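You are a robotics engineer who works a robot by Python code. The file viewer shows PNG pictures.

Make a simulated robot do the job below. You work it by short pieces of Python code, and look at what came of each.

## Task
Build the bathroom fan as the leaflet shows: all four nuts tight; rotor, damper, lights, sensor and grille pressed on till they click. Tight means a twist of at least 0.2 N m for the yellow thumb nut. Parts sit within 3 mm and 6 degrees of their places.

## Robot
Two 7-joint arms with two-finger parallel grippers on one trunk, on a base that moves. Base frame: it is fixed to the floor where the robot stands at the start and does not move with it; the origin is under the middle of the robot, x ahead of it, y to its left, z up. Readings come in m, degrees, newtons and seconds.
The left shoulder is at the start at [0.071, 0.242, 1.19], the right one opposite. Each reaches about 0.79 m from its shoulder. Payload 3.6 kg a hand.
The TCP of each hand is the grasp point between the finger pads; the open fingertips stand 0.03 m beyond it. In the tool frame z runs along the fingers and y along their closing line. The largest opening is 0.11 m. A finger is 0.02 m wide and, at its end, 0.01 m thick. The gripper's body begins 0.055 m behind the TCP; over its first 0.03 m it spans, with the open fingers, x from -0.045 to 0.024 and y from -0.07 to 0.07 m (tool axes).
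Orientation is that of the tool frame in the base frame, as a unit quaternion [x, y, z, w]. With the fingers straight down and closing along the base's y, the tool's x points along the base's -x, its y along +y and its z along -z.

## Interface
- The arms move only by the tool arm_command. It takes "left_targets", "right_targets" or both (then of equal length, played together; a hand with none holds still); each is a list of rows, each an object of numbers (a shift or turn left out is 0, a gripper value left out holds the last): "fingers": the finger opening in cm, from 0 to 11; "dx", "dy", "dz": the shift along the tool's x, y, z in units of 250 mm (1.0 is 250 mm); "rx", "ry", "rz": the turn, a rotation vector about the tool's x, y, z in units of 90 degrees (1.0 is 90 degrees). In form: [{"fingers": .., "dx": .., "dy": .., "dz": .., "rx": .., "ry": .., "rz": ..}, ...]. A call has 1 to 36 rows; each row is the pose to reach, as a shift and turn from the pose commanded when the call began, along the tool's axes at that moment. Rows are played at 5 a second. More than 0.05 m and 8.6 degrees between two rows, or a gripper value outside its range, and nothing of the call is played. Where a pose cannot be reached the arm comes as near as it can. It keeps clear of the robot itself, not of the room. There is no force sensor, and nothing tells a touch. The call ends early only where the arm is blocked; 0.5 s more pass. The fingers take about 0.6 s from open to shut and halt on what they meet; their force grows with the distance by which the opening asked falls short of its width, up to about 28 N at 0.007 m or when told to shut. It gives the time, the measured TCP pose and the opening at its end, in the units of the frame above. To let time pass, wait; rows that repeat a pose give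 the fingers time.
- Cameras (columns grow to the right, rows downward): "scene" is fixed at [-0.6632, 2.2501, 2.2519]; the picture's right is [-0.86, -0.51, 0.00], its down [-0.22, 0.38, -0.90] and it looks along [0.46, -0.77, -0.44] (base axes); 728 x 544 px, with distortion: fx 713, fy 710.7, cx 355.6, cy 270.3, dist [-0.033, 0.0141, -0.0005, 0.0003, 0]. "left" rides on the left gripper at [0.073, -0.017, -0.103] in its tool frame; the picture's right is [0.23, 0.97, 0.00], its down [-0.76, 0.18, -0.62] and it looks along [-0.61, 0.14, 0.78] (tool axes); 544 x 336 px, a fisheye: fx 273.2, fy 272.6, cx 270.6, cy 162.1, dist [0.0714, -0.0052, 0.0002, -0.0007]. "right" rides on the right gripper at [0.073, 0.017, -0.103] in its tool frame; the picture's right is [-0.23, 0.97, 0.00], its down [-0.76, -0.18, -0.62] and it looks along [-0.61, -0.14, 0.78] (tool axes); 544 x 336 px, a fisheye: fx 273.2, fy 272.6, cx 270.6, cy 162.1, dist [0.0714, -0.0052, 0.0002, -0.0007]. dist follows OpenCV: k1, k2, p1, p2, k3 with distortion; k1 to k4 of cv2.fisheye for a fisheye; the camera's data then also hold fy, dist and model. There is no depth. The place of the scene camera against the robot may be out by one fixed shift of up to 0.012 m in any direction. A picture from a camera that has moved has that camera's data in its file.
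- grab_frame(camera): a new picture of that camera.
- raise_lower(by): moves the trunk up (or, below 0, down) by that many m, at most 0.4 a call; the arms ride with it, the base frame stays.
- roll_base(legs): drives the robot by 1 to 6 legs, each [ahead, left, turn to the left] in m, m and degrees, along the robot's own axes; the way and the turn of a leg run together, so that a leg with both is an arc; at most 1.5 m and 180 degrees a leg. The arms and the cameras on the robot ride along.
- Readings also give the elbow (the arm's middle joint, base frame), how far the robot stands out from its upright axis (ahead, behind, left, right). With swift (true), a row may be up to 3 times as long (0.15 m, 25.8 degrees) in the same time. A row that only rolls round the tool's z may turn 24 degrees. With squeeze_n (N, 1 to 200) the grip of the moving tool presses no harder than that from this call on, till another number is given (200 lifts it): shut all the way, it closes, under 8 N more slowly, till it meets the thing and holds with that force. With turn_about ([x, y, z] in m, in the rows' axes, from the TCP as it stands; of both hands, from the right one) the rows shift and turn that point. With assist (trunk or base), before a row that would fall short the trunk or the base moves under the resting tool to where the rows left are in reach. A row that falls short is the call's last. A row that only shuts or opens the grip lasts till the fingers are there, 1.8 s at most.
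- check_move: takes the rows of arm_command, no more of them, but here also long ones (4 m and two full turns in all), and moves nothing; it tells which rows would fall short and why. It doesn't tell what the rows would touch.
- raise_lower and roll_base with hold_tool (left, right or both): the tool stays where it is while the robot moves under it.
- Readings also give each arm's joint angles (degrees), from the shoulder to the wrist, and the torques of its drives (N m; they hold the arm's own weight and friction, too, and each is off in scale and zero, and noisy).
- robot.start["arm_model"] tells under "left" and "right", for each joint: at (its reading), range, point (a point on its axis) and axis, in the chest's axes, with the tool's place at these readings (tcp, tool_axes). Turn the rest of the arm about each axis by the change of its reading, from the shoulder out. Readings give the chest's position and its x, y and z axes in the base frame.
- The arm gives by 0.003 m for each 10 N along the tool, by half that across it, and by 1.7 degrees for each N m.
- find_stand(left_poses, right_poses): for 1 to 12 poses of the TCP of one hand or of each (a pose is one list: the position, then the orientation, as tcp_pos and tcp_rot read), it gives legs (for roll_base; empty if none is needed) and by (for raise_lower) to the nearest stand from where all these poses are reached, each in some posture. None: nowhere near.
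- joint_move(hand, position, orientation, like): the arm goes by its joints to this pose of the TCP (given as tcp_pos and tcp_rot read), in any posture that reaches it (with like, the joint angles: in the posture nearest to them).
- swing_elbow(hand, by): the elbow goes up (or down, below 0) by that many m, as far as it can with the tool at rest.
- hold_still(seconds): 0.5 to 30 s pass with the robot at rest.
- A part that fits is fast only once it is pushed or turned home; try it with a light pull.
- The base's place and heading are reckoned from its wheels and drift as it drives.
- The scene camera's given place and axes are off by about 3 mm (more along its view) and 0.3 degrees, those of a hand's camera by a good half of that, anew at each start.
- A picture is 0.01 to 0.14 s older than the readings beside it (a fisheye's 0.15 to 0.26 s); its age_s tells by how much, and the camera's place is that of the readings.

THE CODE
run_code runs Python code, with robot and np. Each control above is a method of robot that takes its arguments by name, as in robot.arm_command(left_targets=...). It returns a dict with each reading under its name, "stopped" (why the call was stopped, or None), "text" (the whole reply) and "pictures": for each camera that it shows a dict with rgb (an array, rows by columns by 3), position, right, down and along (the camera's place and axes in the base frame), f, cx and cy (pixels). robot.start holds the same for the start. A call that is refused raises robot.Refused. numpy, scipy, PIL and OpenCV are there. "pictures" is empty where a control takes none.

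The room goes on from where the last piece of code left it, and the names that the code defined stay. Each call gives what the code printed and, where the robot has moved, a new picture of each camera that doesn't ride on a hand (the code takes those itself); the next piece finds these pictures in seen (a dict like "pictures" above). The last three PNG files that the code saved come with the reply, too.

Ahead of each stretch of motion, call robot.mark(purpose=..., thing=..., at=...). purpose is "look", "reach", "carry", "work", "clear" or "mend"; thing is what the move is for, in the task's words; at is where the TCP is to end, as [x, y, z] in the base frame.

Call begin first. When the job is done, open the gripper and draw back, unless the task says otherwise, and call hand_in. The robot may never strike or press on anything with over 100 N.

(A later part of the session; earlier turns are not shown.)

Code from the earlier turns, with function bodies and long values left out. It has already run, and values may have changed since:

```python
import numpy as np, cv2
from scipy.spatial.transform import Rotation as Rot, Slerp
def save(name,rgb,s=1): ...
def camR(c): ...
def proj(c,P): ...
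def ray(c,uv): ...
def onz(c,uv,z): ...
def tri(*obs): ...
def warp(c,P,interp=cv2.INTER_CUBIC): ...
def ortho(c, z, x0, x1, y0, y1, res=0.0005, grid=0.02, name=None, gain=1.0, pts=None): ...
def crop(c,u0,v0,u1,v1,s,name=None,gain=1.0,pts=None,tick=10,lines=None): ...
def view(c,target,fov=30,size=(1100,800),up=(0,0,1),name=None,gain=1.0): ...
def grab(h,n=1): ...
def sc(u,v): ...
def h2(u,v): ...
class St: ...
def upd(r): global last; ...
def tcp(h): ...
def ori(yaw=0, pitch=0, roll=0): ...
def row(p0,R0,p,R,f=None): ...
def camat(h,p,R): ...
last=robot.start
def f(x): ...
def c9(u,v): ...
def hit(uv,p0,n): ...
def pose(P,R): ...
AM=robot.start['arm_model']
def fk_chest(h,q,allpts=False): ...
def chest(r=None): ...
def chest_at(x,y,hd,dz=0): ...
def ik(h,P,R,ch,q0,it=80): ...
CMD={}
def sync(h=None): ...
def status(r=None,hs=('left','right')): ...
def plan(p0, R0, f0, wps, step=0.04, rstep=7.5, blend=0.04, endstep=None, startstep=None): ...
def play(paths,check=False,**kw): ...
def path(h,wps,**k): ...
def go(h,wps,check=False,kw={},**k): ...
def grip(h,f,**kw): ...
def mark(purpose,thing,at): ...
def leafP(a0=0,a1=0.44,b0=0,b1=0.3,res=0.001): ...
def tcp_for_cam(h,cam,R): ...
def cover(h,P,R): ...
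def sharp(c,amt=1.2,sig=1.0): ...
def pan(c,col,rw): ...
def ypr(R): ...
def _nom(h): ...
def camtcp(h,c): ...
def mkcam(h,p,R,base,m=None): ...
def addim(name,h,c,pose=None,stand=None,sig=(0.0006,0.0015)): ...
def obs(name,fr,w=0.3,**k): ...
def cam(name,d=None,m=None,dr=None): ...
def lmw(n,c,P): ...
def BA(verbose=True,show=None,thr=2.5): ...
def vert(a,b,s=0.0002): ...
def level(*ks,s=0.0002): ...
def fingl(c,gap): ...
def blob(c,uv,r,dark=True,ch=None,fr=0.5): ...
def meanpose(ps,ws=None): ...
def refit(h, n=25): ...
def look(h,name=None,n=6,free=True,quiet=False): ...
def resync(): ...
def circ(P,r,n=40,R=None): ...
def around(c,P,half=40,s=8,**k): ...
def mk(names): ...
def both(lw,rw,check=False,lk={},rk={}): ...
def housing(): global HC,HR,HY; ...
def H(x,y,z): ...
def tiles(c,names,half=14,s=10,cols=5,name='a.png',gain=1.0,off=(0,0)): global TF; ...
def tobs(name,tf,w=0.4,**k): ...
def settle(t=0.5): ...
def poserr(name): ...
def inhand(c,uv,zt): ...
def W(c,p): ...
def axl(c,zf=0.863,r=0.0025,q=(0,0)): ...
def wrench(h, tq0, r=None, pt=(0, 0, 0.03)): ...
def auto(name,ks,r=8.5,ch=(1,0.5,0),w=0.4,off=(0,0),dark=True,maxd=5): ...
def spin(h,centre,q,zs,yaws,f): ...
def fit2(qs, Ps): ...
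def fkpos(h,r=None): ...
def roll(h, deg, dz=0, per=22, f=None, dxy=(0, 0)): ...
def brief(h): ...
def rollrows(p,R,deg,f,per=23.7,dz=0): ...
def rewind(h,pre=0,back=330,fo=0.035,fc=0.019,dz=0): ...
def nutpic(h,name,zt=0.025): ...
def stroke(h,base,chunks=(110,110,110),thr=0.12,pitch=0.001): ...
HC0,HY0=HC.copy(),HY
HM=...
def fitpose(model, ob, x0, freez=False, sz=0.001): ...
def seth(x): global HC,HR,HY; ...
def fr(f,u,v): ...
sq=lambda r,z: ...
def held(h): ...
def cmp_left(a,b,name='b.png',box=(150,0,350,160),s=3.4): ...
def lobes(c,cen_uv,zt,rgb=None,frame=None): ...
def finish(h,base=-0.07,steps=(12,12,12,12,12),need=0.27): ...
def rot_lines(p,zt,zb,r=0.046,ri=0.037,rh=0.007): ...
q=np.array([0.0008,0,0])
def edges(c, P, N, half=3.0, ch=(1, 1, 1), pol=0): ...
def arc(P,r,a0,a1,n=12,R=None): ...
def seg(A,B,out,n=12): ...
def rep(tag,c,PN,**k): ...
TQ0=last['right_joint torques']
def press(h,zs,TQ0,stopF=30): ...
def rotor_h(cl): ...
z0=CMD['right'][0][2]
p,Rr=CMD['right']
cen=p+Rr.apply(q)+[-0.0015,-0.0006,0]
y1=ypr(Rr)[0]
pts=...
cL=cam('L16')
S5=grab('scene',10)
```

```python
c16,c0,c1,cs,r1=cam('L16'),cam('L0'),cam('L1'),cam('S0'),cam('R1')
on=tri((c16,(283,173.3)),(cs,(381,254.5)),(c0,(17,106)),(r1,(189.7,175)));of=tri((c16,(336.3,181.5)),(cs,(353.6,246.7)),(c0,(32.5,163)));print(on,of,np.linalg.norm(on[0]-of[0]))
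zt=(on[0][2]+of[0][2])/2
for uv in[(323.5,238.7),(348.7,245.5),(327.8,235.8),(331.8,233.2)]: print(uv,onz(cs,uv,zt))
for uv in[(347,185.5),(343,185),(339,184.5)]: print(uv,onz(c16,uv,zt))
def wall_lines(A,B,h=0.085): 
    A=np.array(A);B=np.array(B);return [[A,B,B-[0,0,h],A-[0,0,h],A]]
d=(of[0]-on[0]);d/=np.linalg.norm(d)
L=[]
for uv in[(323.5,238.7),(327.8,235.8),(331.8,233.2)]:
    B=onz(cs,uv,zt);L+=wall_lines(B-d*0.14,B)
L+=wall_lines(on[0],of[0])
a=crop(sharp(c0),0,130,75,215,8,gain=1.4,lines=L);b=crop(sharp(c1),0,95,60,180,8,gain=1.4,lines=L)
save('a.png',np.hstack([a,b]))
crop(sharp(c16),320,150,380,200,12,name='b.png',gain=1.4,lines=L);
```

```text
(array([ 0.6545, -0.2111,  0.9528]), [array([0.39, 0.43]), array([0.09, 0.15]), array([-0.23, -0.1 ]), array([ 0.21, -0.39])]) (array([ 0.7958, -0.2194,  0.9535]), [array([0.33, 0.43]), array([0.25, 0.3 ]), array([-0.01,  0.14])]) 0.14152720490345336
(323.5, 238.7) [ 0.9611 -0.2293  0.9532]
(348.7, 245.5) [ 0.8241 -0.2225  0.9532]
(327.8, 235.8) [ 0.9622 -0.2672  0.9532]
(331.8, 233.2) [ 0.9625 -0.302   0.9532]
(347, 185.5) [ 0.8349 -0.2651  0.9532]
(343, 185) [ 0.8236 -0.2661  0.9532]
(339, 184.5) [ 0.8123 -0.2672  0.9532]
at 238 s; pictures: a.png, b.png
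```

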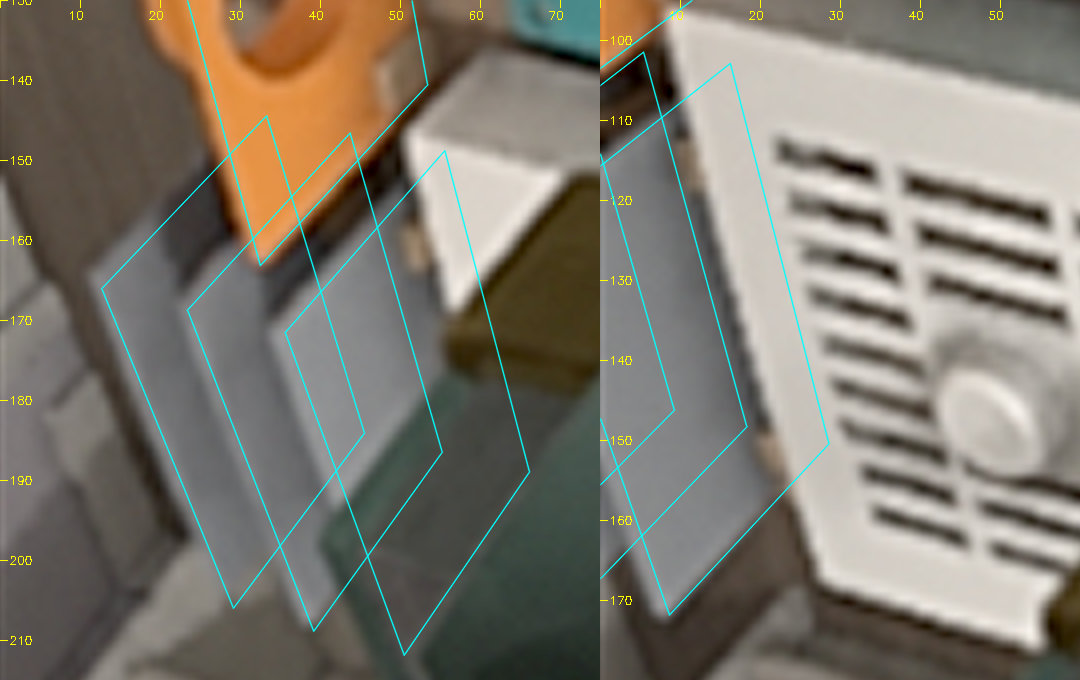

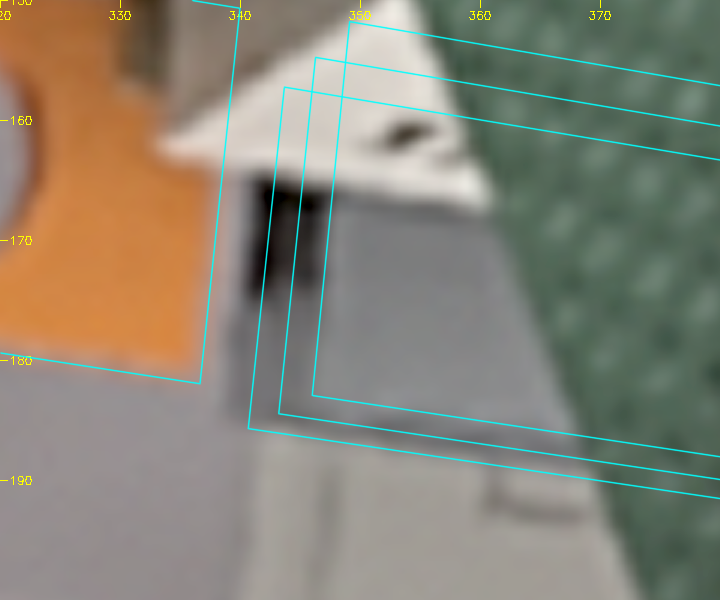

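```python
def horth(c,C,yaw,z,x0,x1,y0,y1,res=0.0001,gain=1.3,grid=0.005):
    R=Rot.from_euler('z',yaw,degrees=True);xs=np.arange(x1,x0,-res);ys=np.arange(y1,y0,-res);X,Y=np.meshgrid(xs,ys,indexing='ij')
    P=R.apply(np.stack([X,Y,np.full_like(X,z)],-1).reshape(-1,3)).reshape(X.shape+(3,))+[C[0],C[1],0]
    im=warp(sharp(c,0.7),P);im=np.ascontiguousarray(np.clip(255*(im/255.)**(1/gain),0,255).astype(np.uint8))
    for gx in np.arange(np.ceil(x0/grid)*grid,x1,grid):
        r=int(round((x1-gx)/res));cv2.putText(im,'%d'%round(gx*1e3),(2,r+4),0,0.4,(255,255,0),1)
        for gy in np.arange(np.ceil(y0/grid)*grid,y1,grid): cv2.drawMarker(im,(int(round((y1-gy)/res)),r),(0,255,255),0,5,1)
    for gy in np.arange(np.ceil(y0/grid)*grid,y1,grid): cv2.putText(im,'%d'%round(gy*1e3),(int(round((y1-gy)/res))-10,12),0,0.4,(255,255,0),1)
    return im
a=horth(cam('R16'),HC0,HY0,0.949,-0.1,-0.055,0.055,0.1,res=0.00007);b=horth(cam('R5'),HC0,HY0,0.949,-0.1,-0.055,-0.1,-0.055,res=0.00007)
save('a.png',np.hstack([a[:640,:640],b[:640,:640]]))
a=crop(sharp(cam('R5')),25,20,175,160,5,gain=1.8);b=crop(sharp(cam('R28')),10,40,180,200,4.375,gain=2.0)
save('b.png',np.hstack([a[:700],b[:700]]))
```

```text
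at 238 s; pictures: a.png, b.png
```

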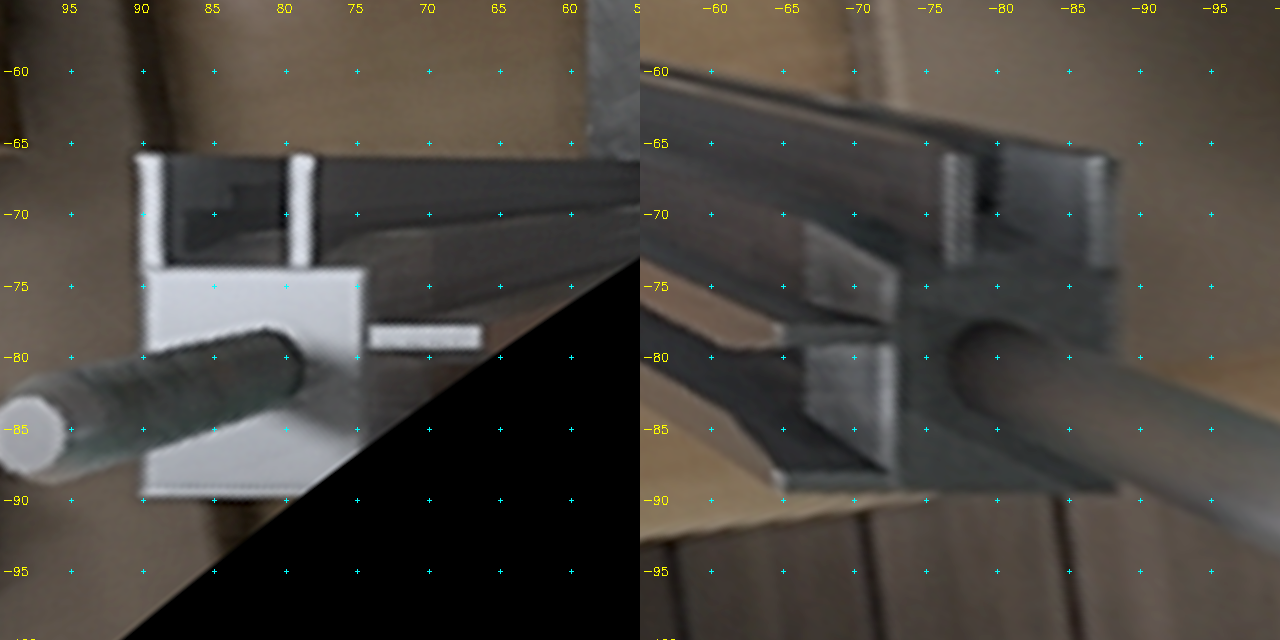

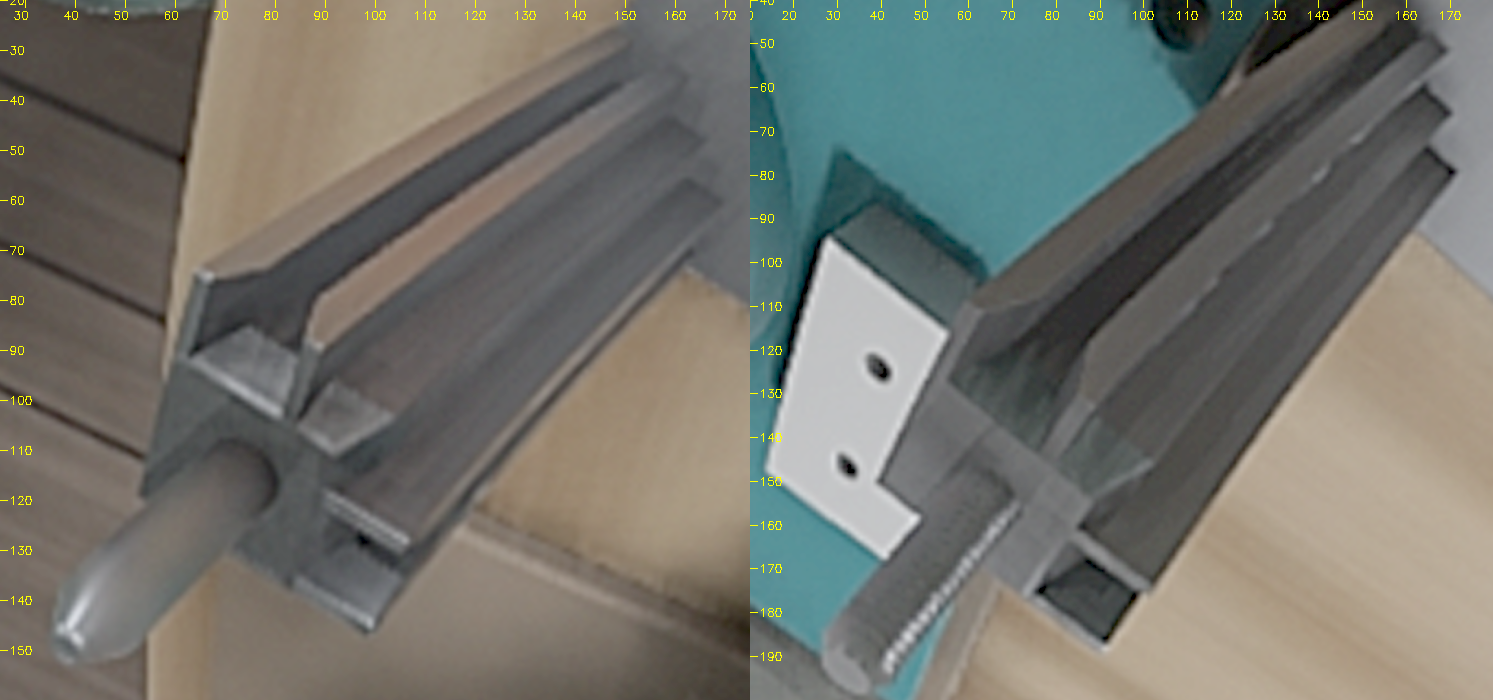

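```python
def chk(h,poses):
    t=robot.check_move(**{h+'_targets':[row(*CMD[h],np.array(P),R) for P,R in poses]})['text'];print(t)
PIT=36
up=(CMD['right'][0]+[0,0,0.09],CMD['right'][1])
for y in(-0.225,-0.30):
    chk('right',[up,([0.872,y,1.0],ori(-3.3,PIT)),([0.872,y,0.953],ori(-3.3,PIT)),([0.872,y,1.07],ori(-3.3,PIT))])
wv=([0.80,-0.24,1.08],ori(-3.3,PIT))
chk('right',[up,wv,(H(-0.015,-0.0835,1.06),ori(HY,PIT)),(H(-0.015,-0.0835,0.949),ori(HY,PIT))])
chk('right',[up,wv,(H(-0.015,0.0835,1.08),ori(HY,PIT)),(H(-0.015,0.0835,0.949),ori(HY,PIT))])
chk('right',[up,wv,(H(0.0835,-0.015,1.06),ori(HY+90,PIT)),(H(0.0835,-0.015,0.949),ori(HY+90,PIT))])
for P,R in [(H(-0.015,-0.0835,0.949),ori(HY,PIT)),(H(-0.015,0.0835,0.949),ori(HY,PIT)),(H(0.0835,-0.015,0.949),ori(HY+90,PIT)),([0.872,-0.225,0.953],ori(-3.3,PIT))]:
    qq,e,pts=ik('right',P,R,chest(),last['right_joint angles']);print(np.round(qq),round(e,4),pts[3],pts[5])
```

```text
every row is in reach
right hand would fall short: row 2, 3, 4 (row 2: joint 7 at its end (1 is at the shoulder); short by 0.034 m and 2.0 degrees; another posture of the arm reaches the last pose; with assist the robot looks for a place from which the rows are in reach)
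every row is in reach
every row is in reach
right hand would fall short: row 3, 4 (row 3: joint 7 at its end (1 is at the shoulder); short by 0.226 m and 49.0 degrees; another posture of the arm reaches the last pose; with assist the robot looks for a place from which the rows are in reach)
[ 121.   -2. -127.  115. -139.   82.  -68.] 0.0 [ 0.4792 -0.1175  1.295 ] [0.4455 0.0963 1.1027]
[ 103.  -22. -112.   74. -144.   97.  -96.] 0.0002 [ 0.4647 -0.0116  1.2017] [0.4772 0.2601 1.1027]
[ 117.   12. -133.   93.  -95.   15. -171.] 0.0666 [ 0.4798 -0.1642  1.2994] [0.5993 0.0053 1.0975]
[  97.   24. -113.   40. -100.   47. -167.] 0.0001 [ 0.4816 -0.2576  1.1745] [ 0.7603 -0.2185  1.1067]
at 238 s; pictures: scene
```

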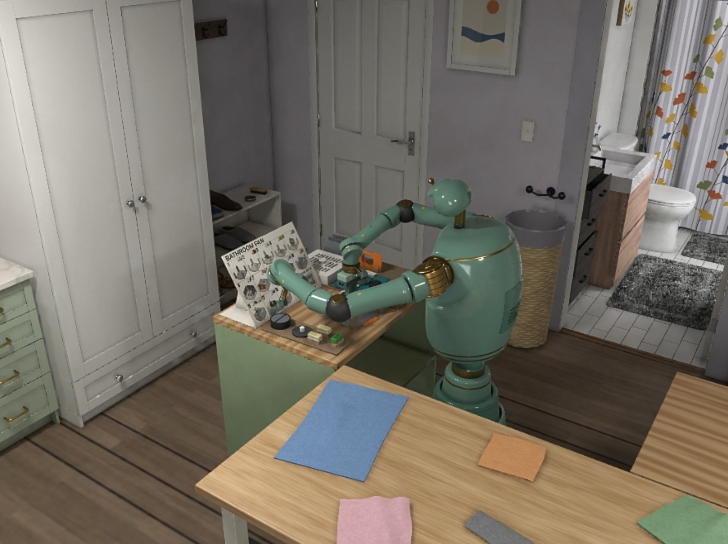

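```python
rng=np.random.default_rng(0)
def sols(h,P,R,ch=None,n=60):
    ch=ch or chest();rg=np.array(AM[h]['range']);out=[]
    for i in range(n):
        q0=rng.uniform(rg[:,0],rg[:,1]);q0[:4]=np.array([100,20,-100,70])+rng.normal(0,[20,20,35,15])
        qq,e,pts=ik(h,P,R,ch,np.clip(q0,rg[:,0]+2,rg[:,1]-2),it=50)
        if e<5e-4: out.append(np.r_[qq,pts[3][2]])
    return np.array(out)
def show(tag,h,P,R,ch=None):
    S=sols(h,P,R,ch);print(tag,len(S))
    if len(S)==0: return
    for sg in(1,-1):
        T=S[S[:,5]*sg>0]
        if len(T):
            T=T[np.argsort(T[:,7])]
            for t in T[np.unique([0,len(T)//2,len(T)-1])]: print('   ',np.round(t[:7]),'elbow z %.2f'%t[7])
FL=Rot.from_euler('z',180,degrees=True)
for tag,P,R in [('pick1',[0.88,-0.225,0.955],ori(-3.3,40)),('pick3',[0.88,-0.298,0.955],ori(-3.3,40)),('right',H(-0.01,-0.0835,0.951),ori(HY,40)),('left',H(-0.01,0.0835,0.951),ori(HY,40)),('back',H(0.0835,-0.01,0.951),ori(HY+90,40))]:
    show(tag+' cam below','right',P,R);show(tag+' cam on top','right',P,R*FL)
```

```text
pick1 cam below 39
    [ 69.   6.   1.  41. 163.  74. 157.] elbow z 1.07
    [ 103.   21. -136.   41.  -77.   33. -162.] elbow z 1.20
    [ 106.   18. -146.   41.  -65.   30. -164.] elbow z 1.21
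    [ 73.  18. -33.  41.  49. -69.  31.] elbow z 1.08
    [  98.   24. -115.   41.  101.  -42.   40.] elbow z 1.18
    [ 106.   18. -146.   41.  131.  -30.   31.] elbow z 1.21
pick1 cam on top 49
    [ 69.   6.   1.  41. 163.  74. -23.] elbow z 1.07
    [ 103.   21. -136.   41.  -77.   33.   18.] elbow z 1.20
    [ 106.   18. -146.   41.  -65.   30.   15.] elbow z 1.21
    [  69.    8.   -4.   41.   28.  -73. -160.] elbow z 1.07
    [  89.   26.  -91.   41.   84.  -51. -140.] elbow z 1.15
    [ 105.   18. -145.   41.  130.  -30. -149.] elbow z 1.20
pick3 cam below 30
    [ 75.  11.  13.  30. 163.  68. 147.] elbow z 1.10
    [ 76.   8.  25.  30. 153.  67. 143.] elbow z 1.10
    [ 101.   22. -146.   30.  -46.   33.  171.] elbow z 1.18
    [ 76.  20. -23.  30.  49. -64.  14.] elbow z 1.10
    [  94.   27. -109.   30.  112.  -42.   19.] elbow z 1.16
    [ 101.   22. -146.   30.  151.  -33.    8.] elbow z 1.18
pick3 cam on top 51
    [ 75.  11.  13.  30. 163.  68. -33.] elbow z 1.10
    [  97.   25. -124.   30.  -73.   38.   -4.] elbow z 1.17
    [ 101.   22. -145.   30.  -48.   34.   -9.] elbow z 1.18
    [  75.   18.  -17.   30.   44.  -65. -167.] elbow z 1.10
    [  97.   26. -122.   30.  124.  -39. -164.] elbow z 1.17
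    [  99.   24. -134.   30.  137.  -36. -167.] elbow z 1.18
right cam below 49
    [ 38.  -1. -55. 116.  98. 158. 169.] elbow z 0.93
    [  81.   12.  -93.  116.  163.  137. -123.] elbow z 1.10
    [ 139.  -22. -142.  116. -124.   55.  -43.] elbow z 1.36
    [  21.  -17.  -41.  116.   13. -134.   83.] elbow z 0.91
    [ 100.    8. -110.  116.   87. -114.  162.] elbow z 1.19
    [ 139.  -22. -142.  116.   85.  -55.  166.] elbow z 1.36
right cam on top 50
    [ 38.  -1. -55. 116.  98. 158. -11.] elbow z 0.93
    [ 108.    5. -117.  116. -159.  104.   97.] elbow z 1.23
    [ 139.  -22. -142.  116. -124.   55.  137.] elbow z 1.36
    [  16.  -22.  -38.  116.    2. -126. -107.] elbow z 0.91
    [ 110.    4. -119.  116.   87. -101.  -17.] elbow z 1.24
    [ 139.  -22. -142.  116.   85.  -55.  -14.] elbow z 1.36
left cam below 45
    [  59.  -22.  -69.   74.  131.  134. -151.] elbow z 1.02
    [  77.  -18.  -87.   74.  163.  126. -128.] elbow z 1.09
    [ 101.  -22. -111.   74. -151.  101.  -96.] elbow z 1.19
    [  59.  -22.  -69.   74.   50. -134.  129.] elbow z 1.02
    [  98.  -21. -108.   74.   89. -105.  146.] elbow z 1.18
    [ 101.  -22. -111.   74.   92. -101.  146.] elbow z 1.19
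left cam on top 47
    [ 59. -22. -69.  74. 131. 134.  29.] elbow z 1.02
    [  94.  -20. -105.   74. -163.  109.   76.] elbow z 1.16
    [ 101.  -22. -111.   74. -151.  101.   84.] elbow z 1.19
    [  59.  -22.  -69.   74.   50. -134.  -51.] elbow z 1.02
    [ 101.  -22. -111.   74.   91. -101.  -34.] elbow z 1.19
    [ 101.  -22. -111.   74.   92. -101.  -34.] elbow z 1.19
back cam below 51
    [ 46. -18.  -8.  81. 163. 124.  84.] elbow z 0.97
    [ 102.   16. -114.   81.  -71.   36.  140.] elbow z 1.20
    [ 120.    2. -146.   81.   10.   23.   89.] elbow z 1.28
    [  46.  -15.  -11.   81.   72. -122.   -8.] elbow z 0.97
    [ 112.   11. -130.   81.  155.  -26.  -43.] elbow z 1.25
    [ 120.    2. -146.   81. -158.  -23.  -79.] elbow z 1.28
back cam on top 42
    [ 46. -18.  -8.  81. 163. 124. -97.] elbow z 0.97
    [ 88.  20. -93.  81. -97.  52. -37.] elbow z 1.14
    [ 120.    2. -146.   81.   10.   23.  -91.] elbow z 1.28
    [  45.  -22.   -4.   81.   66. -127.  168.] elbow z 0.98
    [ 119.    2. -145.   81. -162.  -23.  104.] elbow z 1.28
    [ 120.    2. -146.   81. -158.  -23.  101.] elbow z 1.28
at 238 s; pictures: none, as the robot has not moved
```

```python
p0,R0_=CMD['right'];p0=p0.copy();p0[2]=0.9495
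mark('clear','rotor',p0+[0,0,0.08])
play({'right':[(p0,R0_,0.008),(p0,R0_,0.034)]})
y0=ypr(R0_)[0];PIT=36
Rw=ori(-3.3,PIT)*FL;Ph=np.array([0.875,-0.225,0.997])
wp=[(p0+[0,0,0.085],),([0.68,0.0,1.06],ori(y0-90)*Rot.from_euler('x',0,degrees=True),0.03),(Ph+[-0.02,0.01,0.045],Rw,0.024),(Ph,Rw)]
t=go('right',wp,check=True)
if 'every row' in t:
    mark('reach','first grey wall',Ph)
    go('right',wp,rstep=14,kw=dict(swift=True));settle();status(hs=['right'])
    c=look('right','R40');cl=look('left','L19')
    save('a.png',c['rgb'],2)
    crop(sharp(cl),130,0,350,160,6,name='b.png',gain=1.2,tick=20,pts=[H(*v) for v in HM.values()])
    ortho(c,0.953,0.84,1.0,-0.33,-0.17,res=0.0002,grid=0.01,name='c.png',gain=1.3)
```

```text
every row is in reach
t 243.7 stopped: None
right [ 0.8763 -0.2232  0.9956] yaw/pitch/roll [176.54 -35.68  -0.09] gap 0.0241 q [98.1, 25.6, -101.3, 41.1, -111.0, 57.3, 9.4] tq [14.94, 0.89, 5.53, -0.48, -0.13, -0.3, -0.09] elbow [0.479, -0.265, 1.1866]
right R40 pose [ 0.8752 -0.2231  0.9955] [176.6  -35.66  -0.05] meas-cmd mm [0. 0. 0.] deg [-0. -0. -0.] gap 0.0241
left L19 pose [0.6532 0.3626 1.0208] [-102.03   42.06   -0.26] meas-cmd mm [ 0.7  0.2 -1.2] deg [-0.03  0.02  0.1 ] gap 0.1104
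at 244 s; pictures: scene, a.png, b.png, c.png
```

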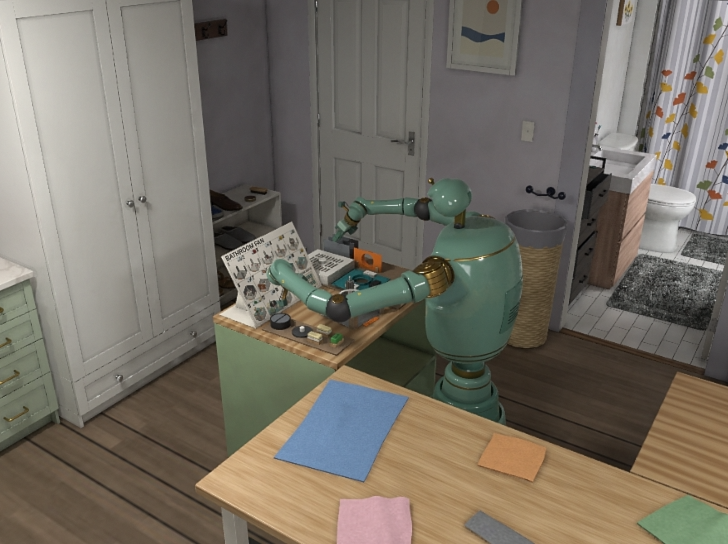

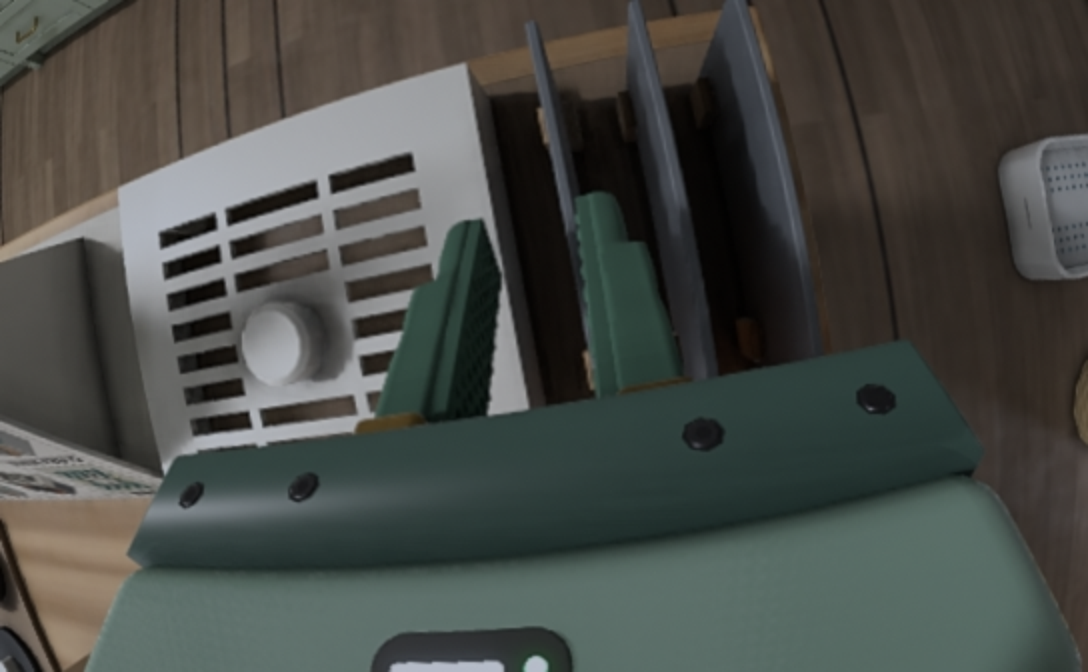

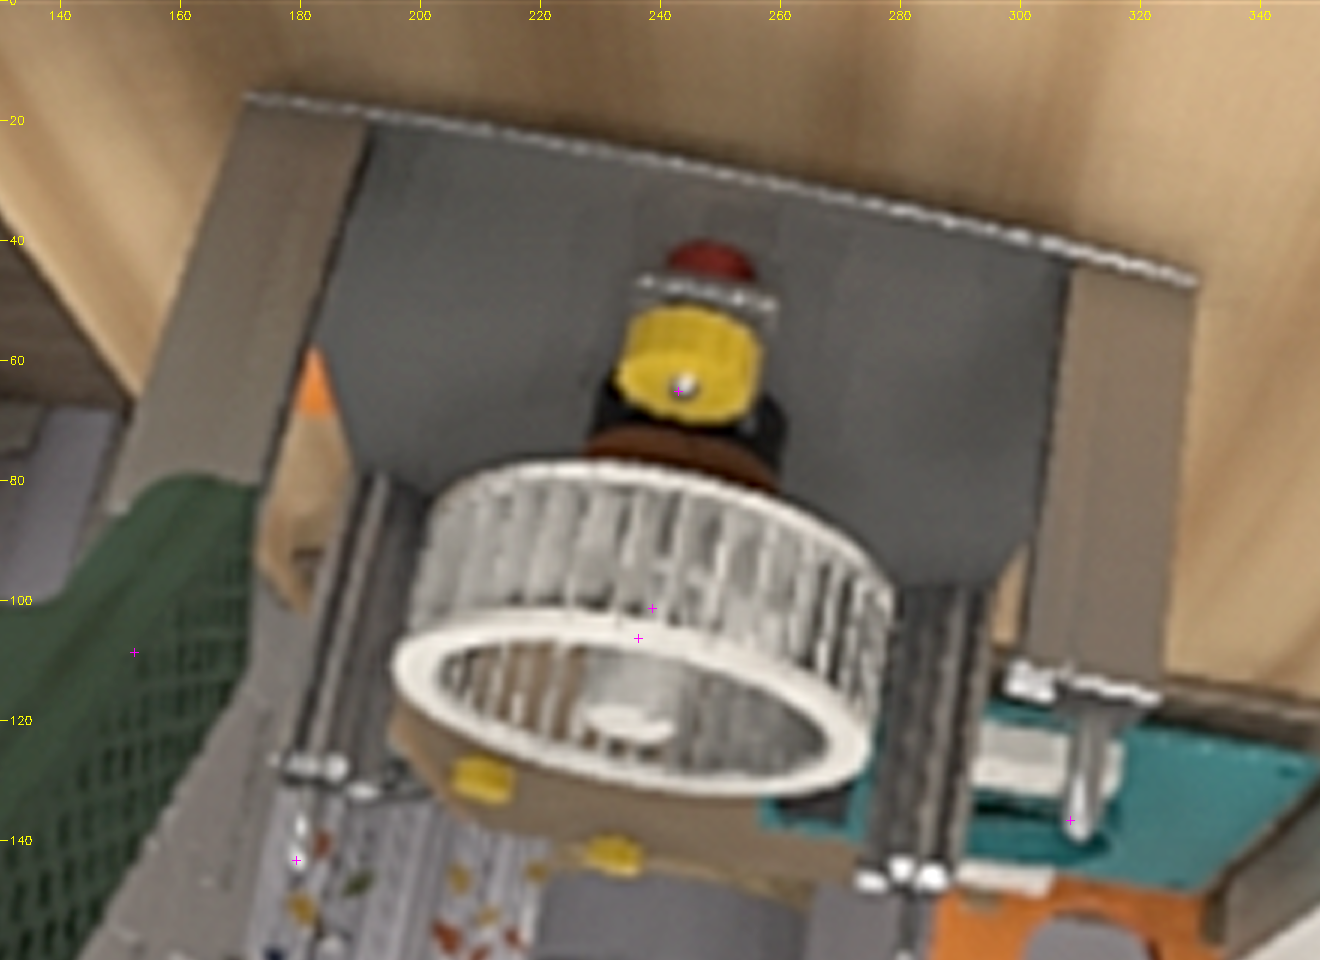

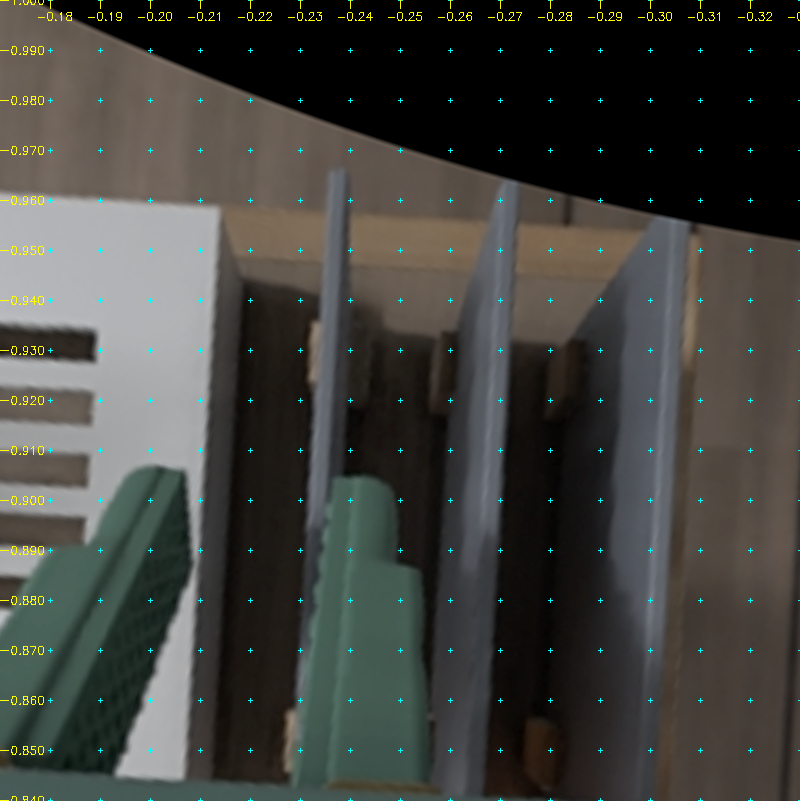

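```python
cR40=c
P=np.array([0.879,-0.2322,0.9615]);Rw=ori(-3.5,PIT)*FL
mark('reach','first grey wall',P)
go('right',[(P+[0,0,0.022],Rw),(P,Rw,0.02)],step=0.02,blend=0.008)
grip('right',0.0);settle();status(hs=['right']);c=look('right','R41')
save('a.png',c['rgb'],2)
ortho(c,0.952,0.84,0.98,-0.32,-0.18,res=0.0002,grid=0.01,name='c.png',gain=1.3);
```

```text
t 246.3 stopped: None
right [ 0.8796 -0.2317  0.9627] yaw/pitch/roll [176.44 -36.14   0.2 ] gap 0.0029 q [93.6, 23.6, -99.3, 34.7, -108.9, 53.1, 6.2] tq [13.65, 2.32, 4.06, -0.64, -0.23, -0.13, -0.14] elbow [0.4833, -0.2538, 1.16]
right R41 pose [ 0.8789 -0.2319  0.9619] [176.41 -36.08   0.15] meas-cmd mm [-0.1  0.2  0.3] deg [ 0.08 -0.06  0.  ] gap 0.0029
at 246 s; pictures: scene, a.png, c.png
```

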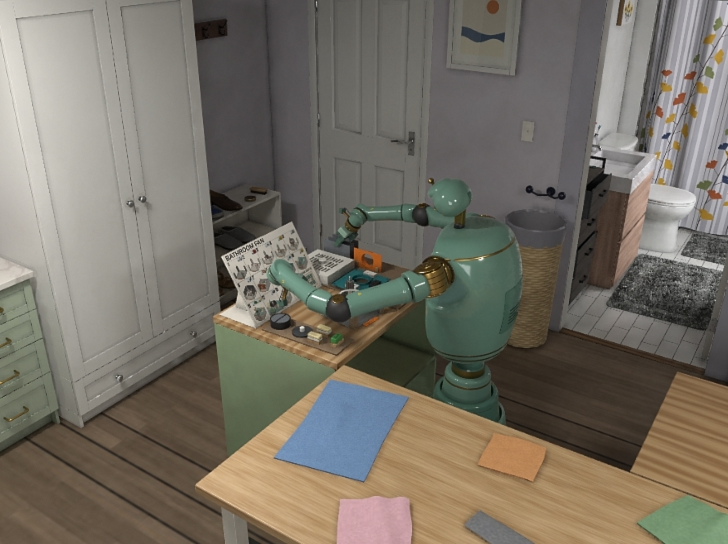

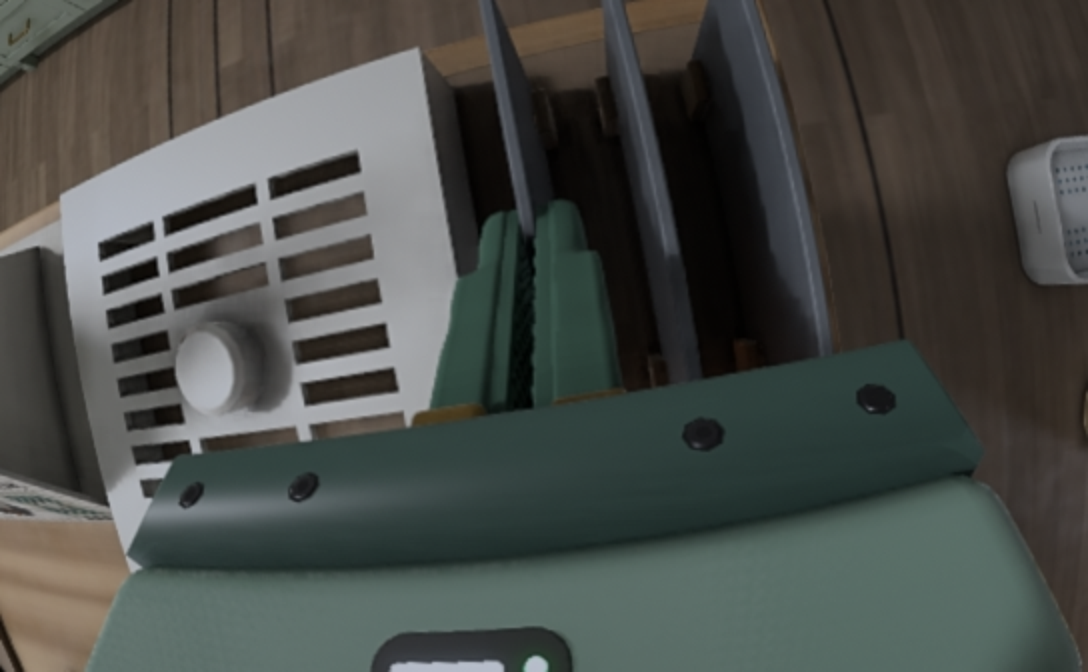

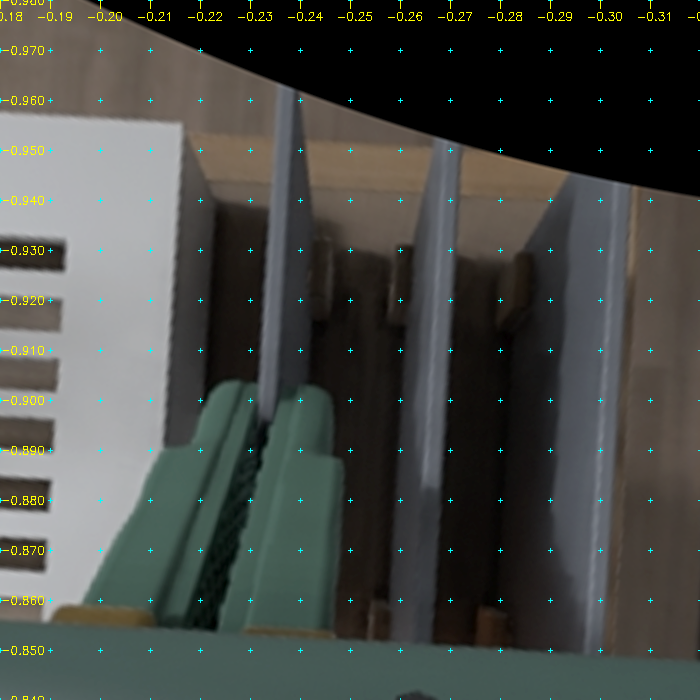

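```python
seth([0.5875,0.1545,-11.0])
p0=CMD['right'][0].copy();Rs=ori(HY,PIT)*FL
Ph=H(-0.016,-0.0835,1.072)
wp=[(p0+[0,0,0.125],),(Ph+[0.04,-0.05,0.02],Rs),(Ph,Rs)]
t=go('right',wp,check=True,blend=0.025)
if 'every row' in t:
    mark('carry','first grey wall',Ph)
    go('right',wp,blend=0.025,endstep=0.005);settle();status(hs=['right'])
    c=look('right','R42');cl=look('left','L20')
    save('a.png',c['rgb'],2)
    save('b.png',crop(sharp(cl),130,0,390,215,5,gain=1.2,tick=20,pts=[H(*v) for v in HM.values()]))
```

```text
every row is in reach
t 250.7 stopped: None
right [0.5564 0.074  1.0704] yaw/pitch/roll [169.19 -36.41  -0.19] gap 0.0029 q [122.5, 9.6, -105.0, 117.4, -139.0, 105.3, 86.3] tq [10.01, 3.51, 7.19, -1.38, -0.41, -0.01, -0.11] elbow [0.4751, -0.1788, 1.3124]
right R42 pose [0.5559 0.0746 1.07  ] [169.1  -36.28  -0.11] meas-cmd mm [ 0.5 -0.9 -0.6] deg [-0.1  -0.2  -0.03] gap 0.0029
left L20 pose [0.6532 0.3627 1.0208] [-102.03   42.06   -0.27] meas-cmd mm [ 0.6  0.3 -1.2] deg [-0.03  0.02  0.09] gap 0.1104
at 251 s; pictures: scene, a.png, b.png
```

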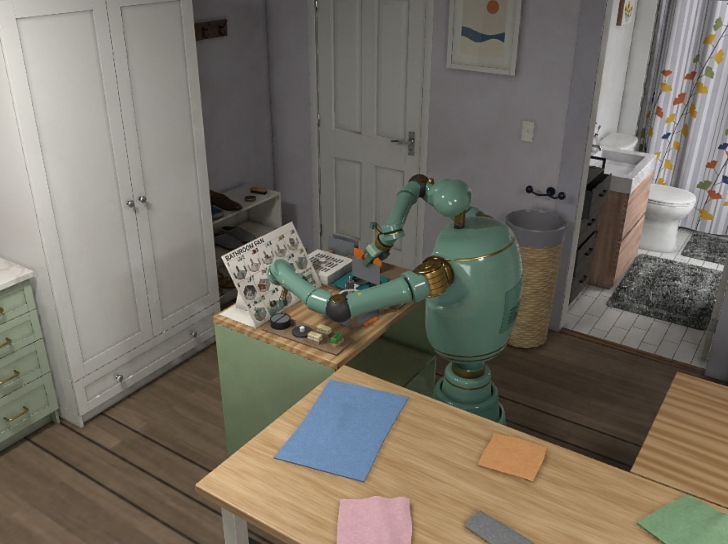

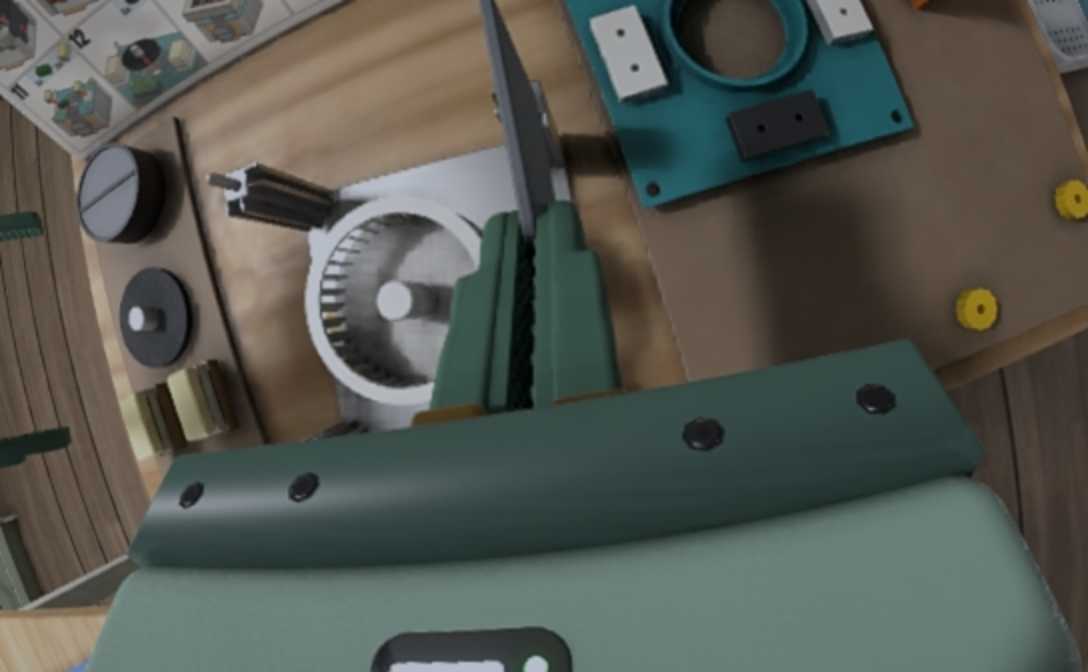

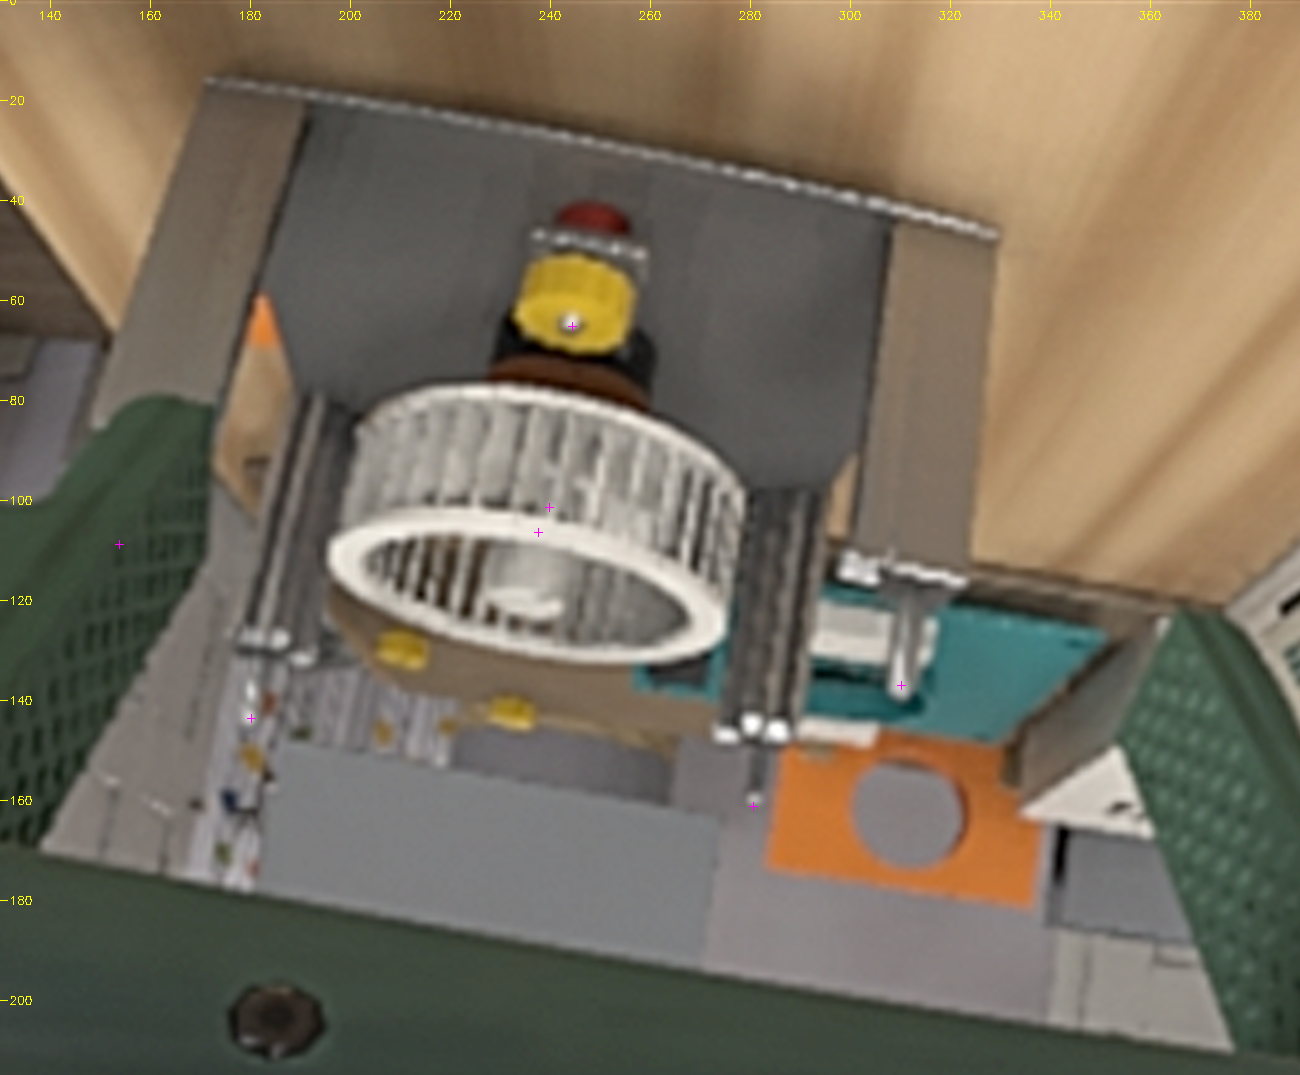

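```python
def vorth(c,O,U,u0,u1,z0,z1,res=0.0002,gain=1.2,grid=0.01,lines=None):
    # vertical plane through O along U; right = +u, up = +z
    us=np.arange(u0,u1,res);zs=np.arange(z1,z0,-res);A,Z=np.meshgrid(us,zs)
    P=np.array([O[0],O[1],0])+A[...,None]*np.array(U)+Z[...,None]*np.array([0,0,1.])
    im=warp(sharp(c,0.7),P);im=np.ascontiguousarray(np.clip(255*(im/255.)**(1/gain),0,255).astype(np.uint8))
    for gz in np.arange(np.ceil(z0/grid)*grid,z1,grid):
        r=int(round((z1-gz)/res));cv2.putText(im,'%d'%round(gz*1e3),(2,r+4),0,0.4,(255,255,0),1)
        for gu in np.arange(np.ceil(u0/grid)*grid,u1,grid): cv2.drawMarker(im,(int(round((gu-u0)/res)),r),(0,255,255),0,5,1)
    for gu in np.arange(np.ceil(u0/grid)*grid,u1,grid): cv2.putText(im,'%d'%round(gu*1e3),(int(round((gu-u0)/res))-10,12),0,0.4,(255,255,0),1)
    return im
ex=HR.apply([1,0,0]);ey=HR.apply([0,1,0])
save('a.png',vorth(cl,H(0,-0.0825,0),ex,-0.1,0.1,0.93,1.01,res=0.00015))
def hub_uv(c,P,r=14): return blob(c,proj(c,P),r,dark=False,ch=(1,1,1),fr=0.7)
save('b.png',horth(c,HC,HY,0.949,0.045,0.11,-0.115,-0.05,res=0.0001))
print(HR.inv().apply(c['tp']-HC),ypr(c['tR']))
auto('R42','dFL dFR',r=6,ch=(0,1,1));auto('R42','wL1 wL2 dR dL wR1 nut3',r=4,ch=(1,1,1))
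crop(sharp(c),95,60,260,215,6,name='c.png',pts=[H(*HM['pBLt']),H(0,0,0.9415)],lines=[circ(H(0,0,0.9415),0.01),circ(H(0,0,0.94),0.053)]);
```

```text
[-0.0158 -0.0845  1.07  ] [169.1  -36.28  -0.11]
dFL [326.1   94.23] [-1.01 -0.08]
dFR [447.69  57.93] [-0.81 -0.24]
wL1 [316.96  33.47] [-1.6  -0.08]
wL2 [309.87  15.92] [-1.49 -0.02]
dR [398.9   58.29] [-0.91 -0.38]
dL [380.09  63.69] [-0.98 -0.17]
wR1 [421.28   5.32] [-1.16 -0.47]
nut3 [489.94 154.13] [-0.15  0.11]
at 251 s; pictures: a.png, b.png, c.png
```

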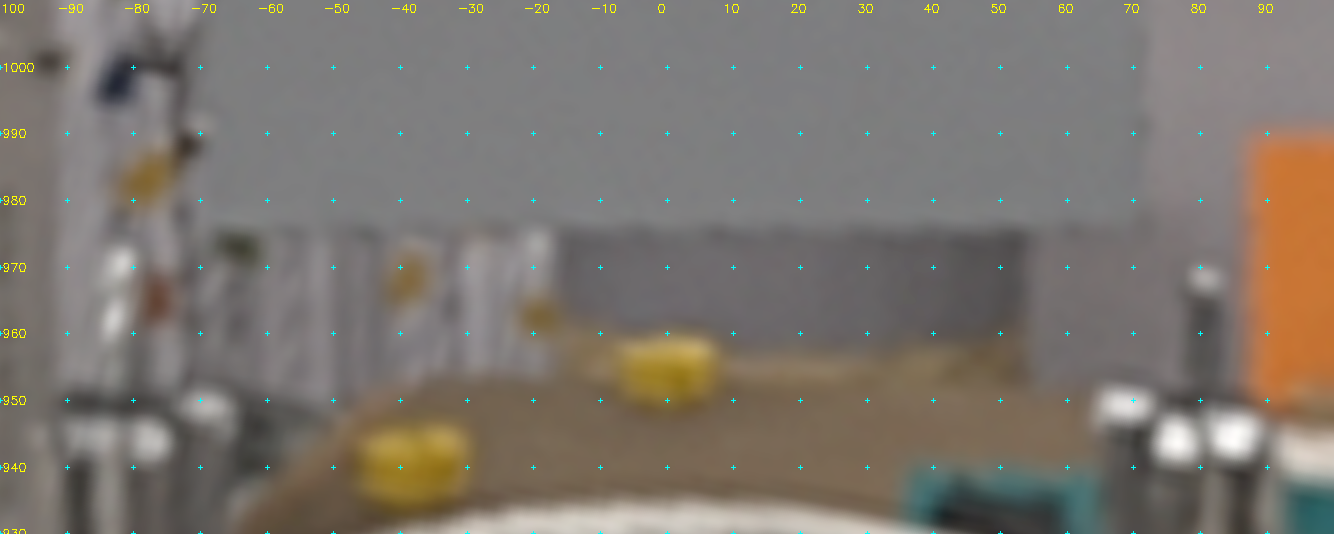

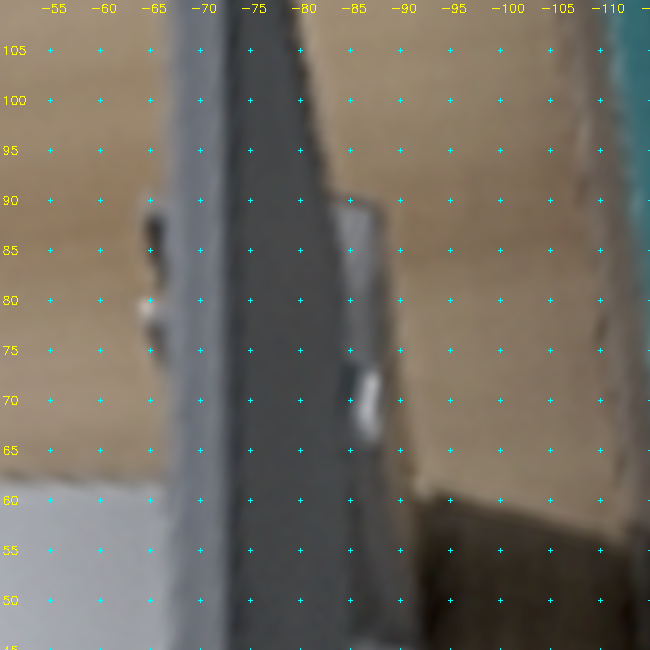

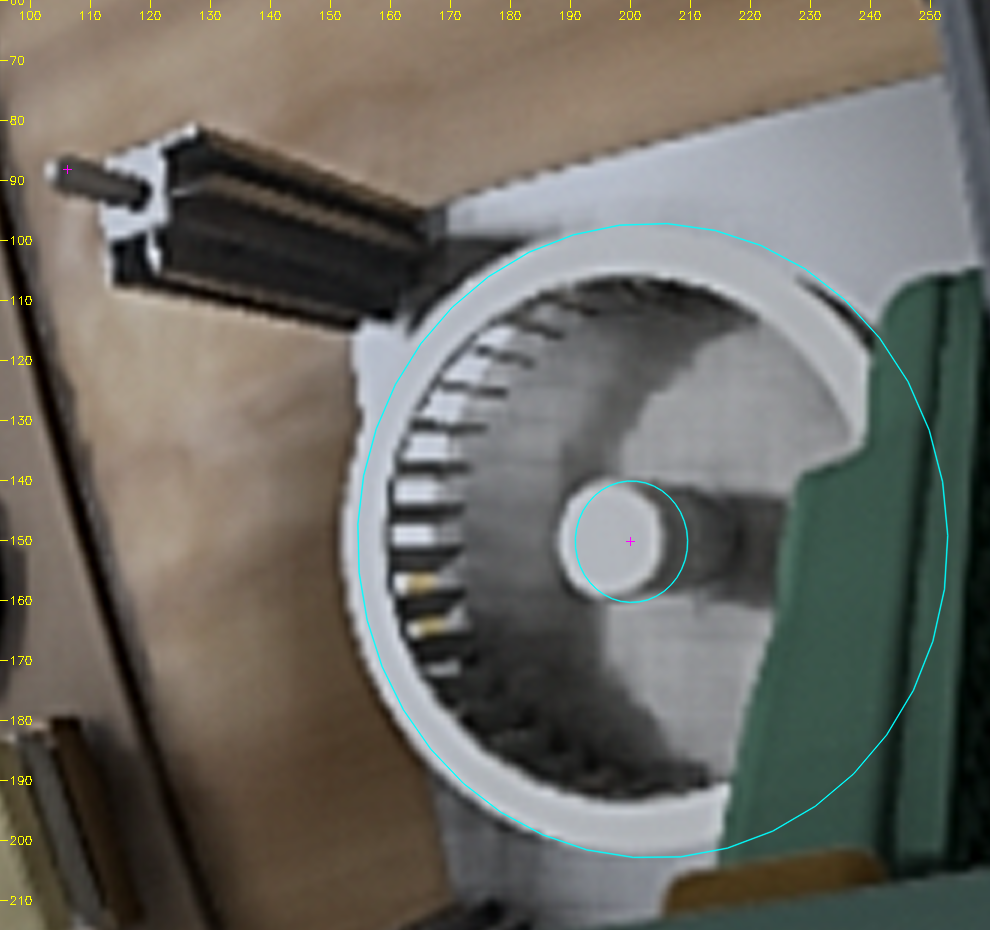

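```python
TQ0=last['right_joint torques']
p,Rr=CMD['right'];p=p-ex*0.0013+ey*0.0016;Rr=Rot.from_euler('z',0.2,degrees=True)*Rr
mark('carry','first grey wall',np.r_[p[:2],0.957])
go('right',[(np.r_[p[:2],1.06],Rr),(np.r_[p[:2],1.035],)],step=0.012,blend=0.003,endstep=0.006);brief('right');F=wrench('right',TQ0);print(F)
if last['right_tcp_pos'][2]<1.0385 and F[2]<5:
    go('right',[(np.r_[p[:2],1.02],)],step=0.012,endstep=0.008);brief('right');F=wrench('right',TQ0);print(F)
    if F[2]<5:
        go('right',[(np.r_[p[:2],0.962],)],step=0.018);brief('right');print(wrench('right',TQ0))
settle();c=look('right','R43',free=False);cl=look('left','L21')
save('a.png',vorth(cl,H(0,-0.0825,0),ex,-0.11,0.11,0.90,1.02,res=0.00017))
save('b.png',c['rgb'],2)
```

```text
t 252.1 z 1.0340 fk 1.0353 cmd 1.0350 dxy [-0.3 -0.9] lag 0.2 q7 89.9 tq [9.79, 3.15, 7.16, -0.8, -0.48, -0.03, -0.06] gap 0.0029
[ 0.2903 -0.2758 -0.3995]
t 252.9 z 1.0192 fk 1.0203 cmd 1.0200 dxy [ 0.3 -1.2] lag 0.2 q7 91.4 tq [10.24, 2.45, 7.42, -0.72, -0.42, 0.0, -0.07] gap 0.0029
[ 1.4512 -0.3571 -1.6155]
t 254.4 z 0.9613 fk 0.9623 cmd 0.9620 dxy [-0.3 -1.7] lag 0.2 q7 96.5 tq [9.84, 2.19, 7.09, 0.21, -0.31, 0.09, -0.1] gap 0.0029
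[ 2.8705 -0.1341 -2.5179]
right R43 pose [0.5539 0.0752 0.9607] [169.48 -36.35  -0.16] meas-cmd mm [-0.8 -1.6 -1.3] deg [-0.1  -0.16  0.14] gap 0.0029
left L21 pose [0.6532 0.3627 1.0208] [-102.03   42.07   -0.26] meas-cmd mm [ 0.6  0.4 -1.2] deg [-0.03  0.02  0.09] gap 0.1104
at 255 s; pictures: scene, a.png, b.png
```

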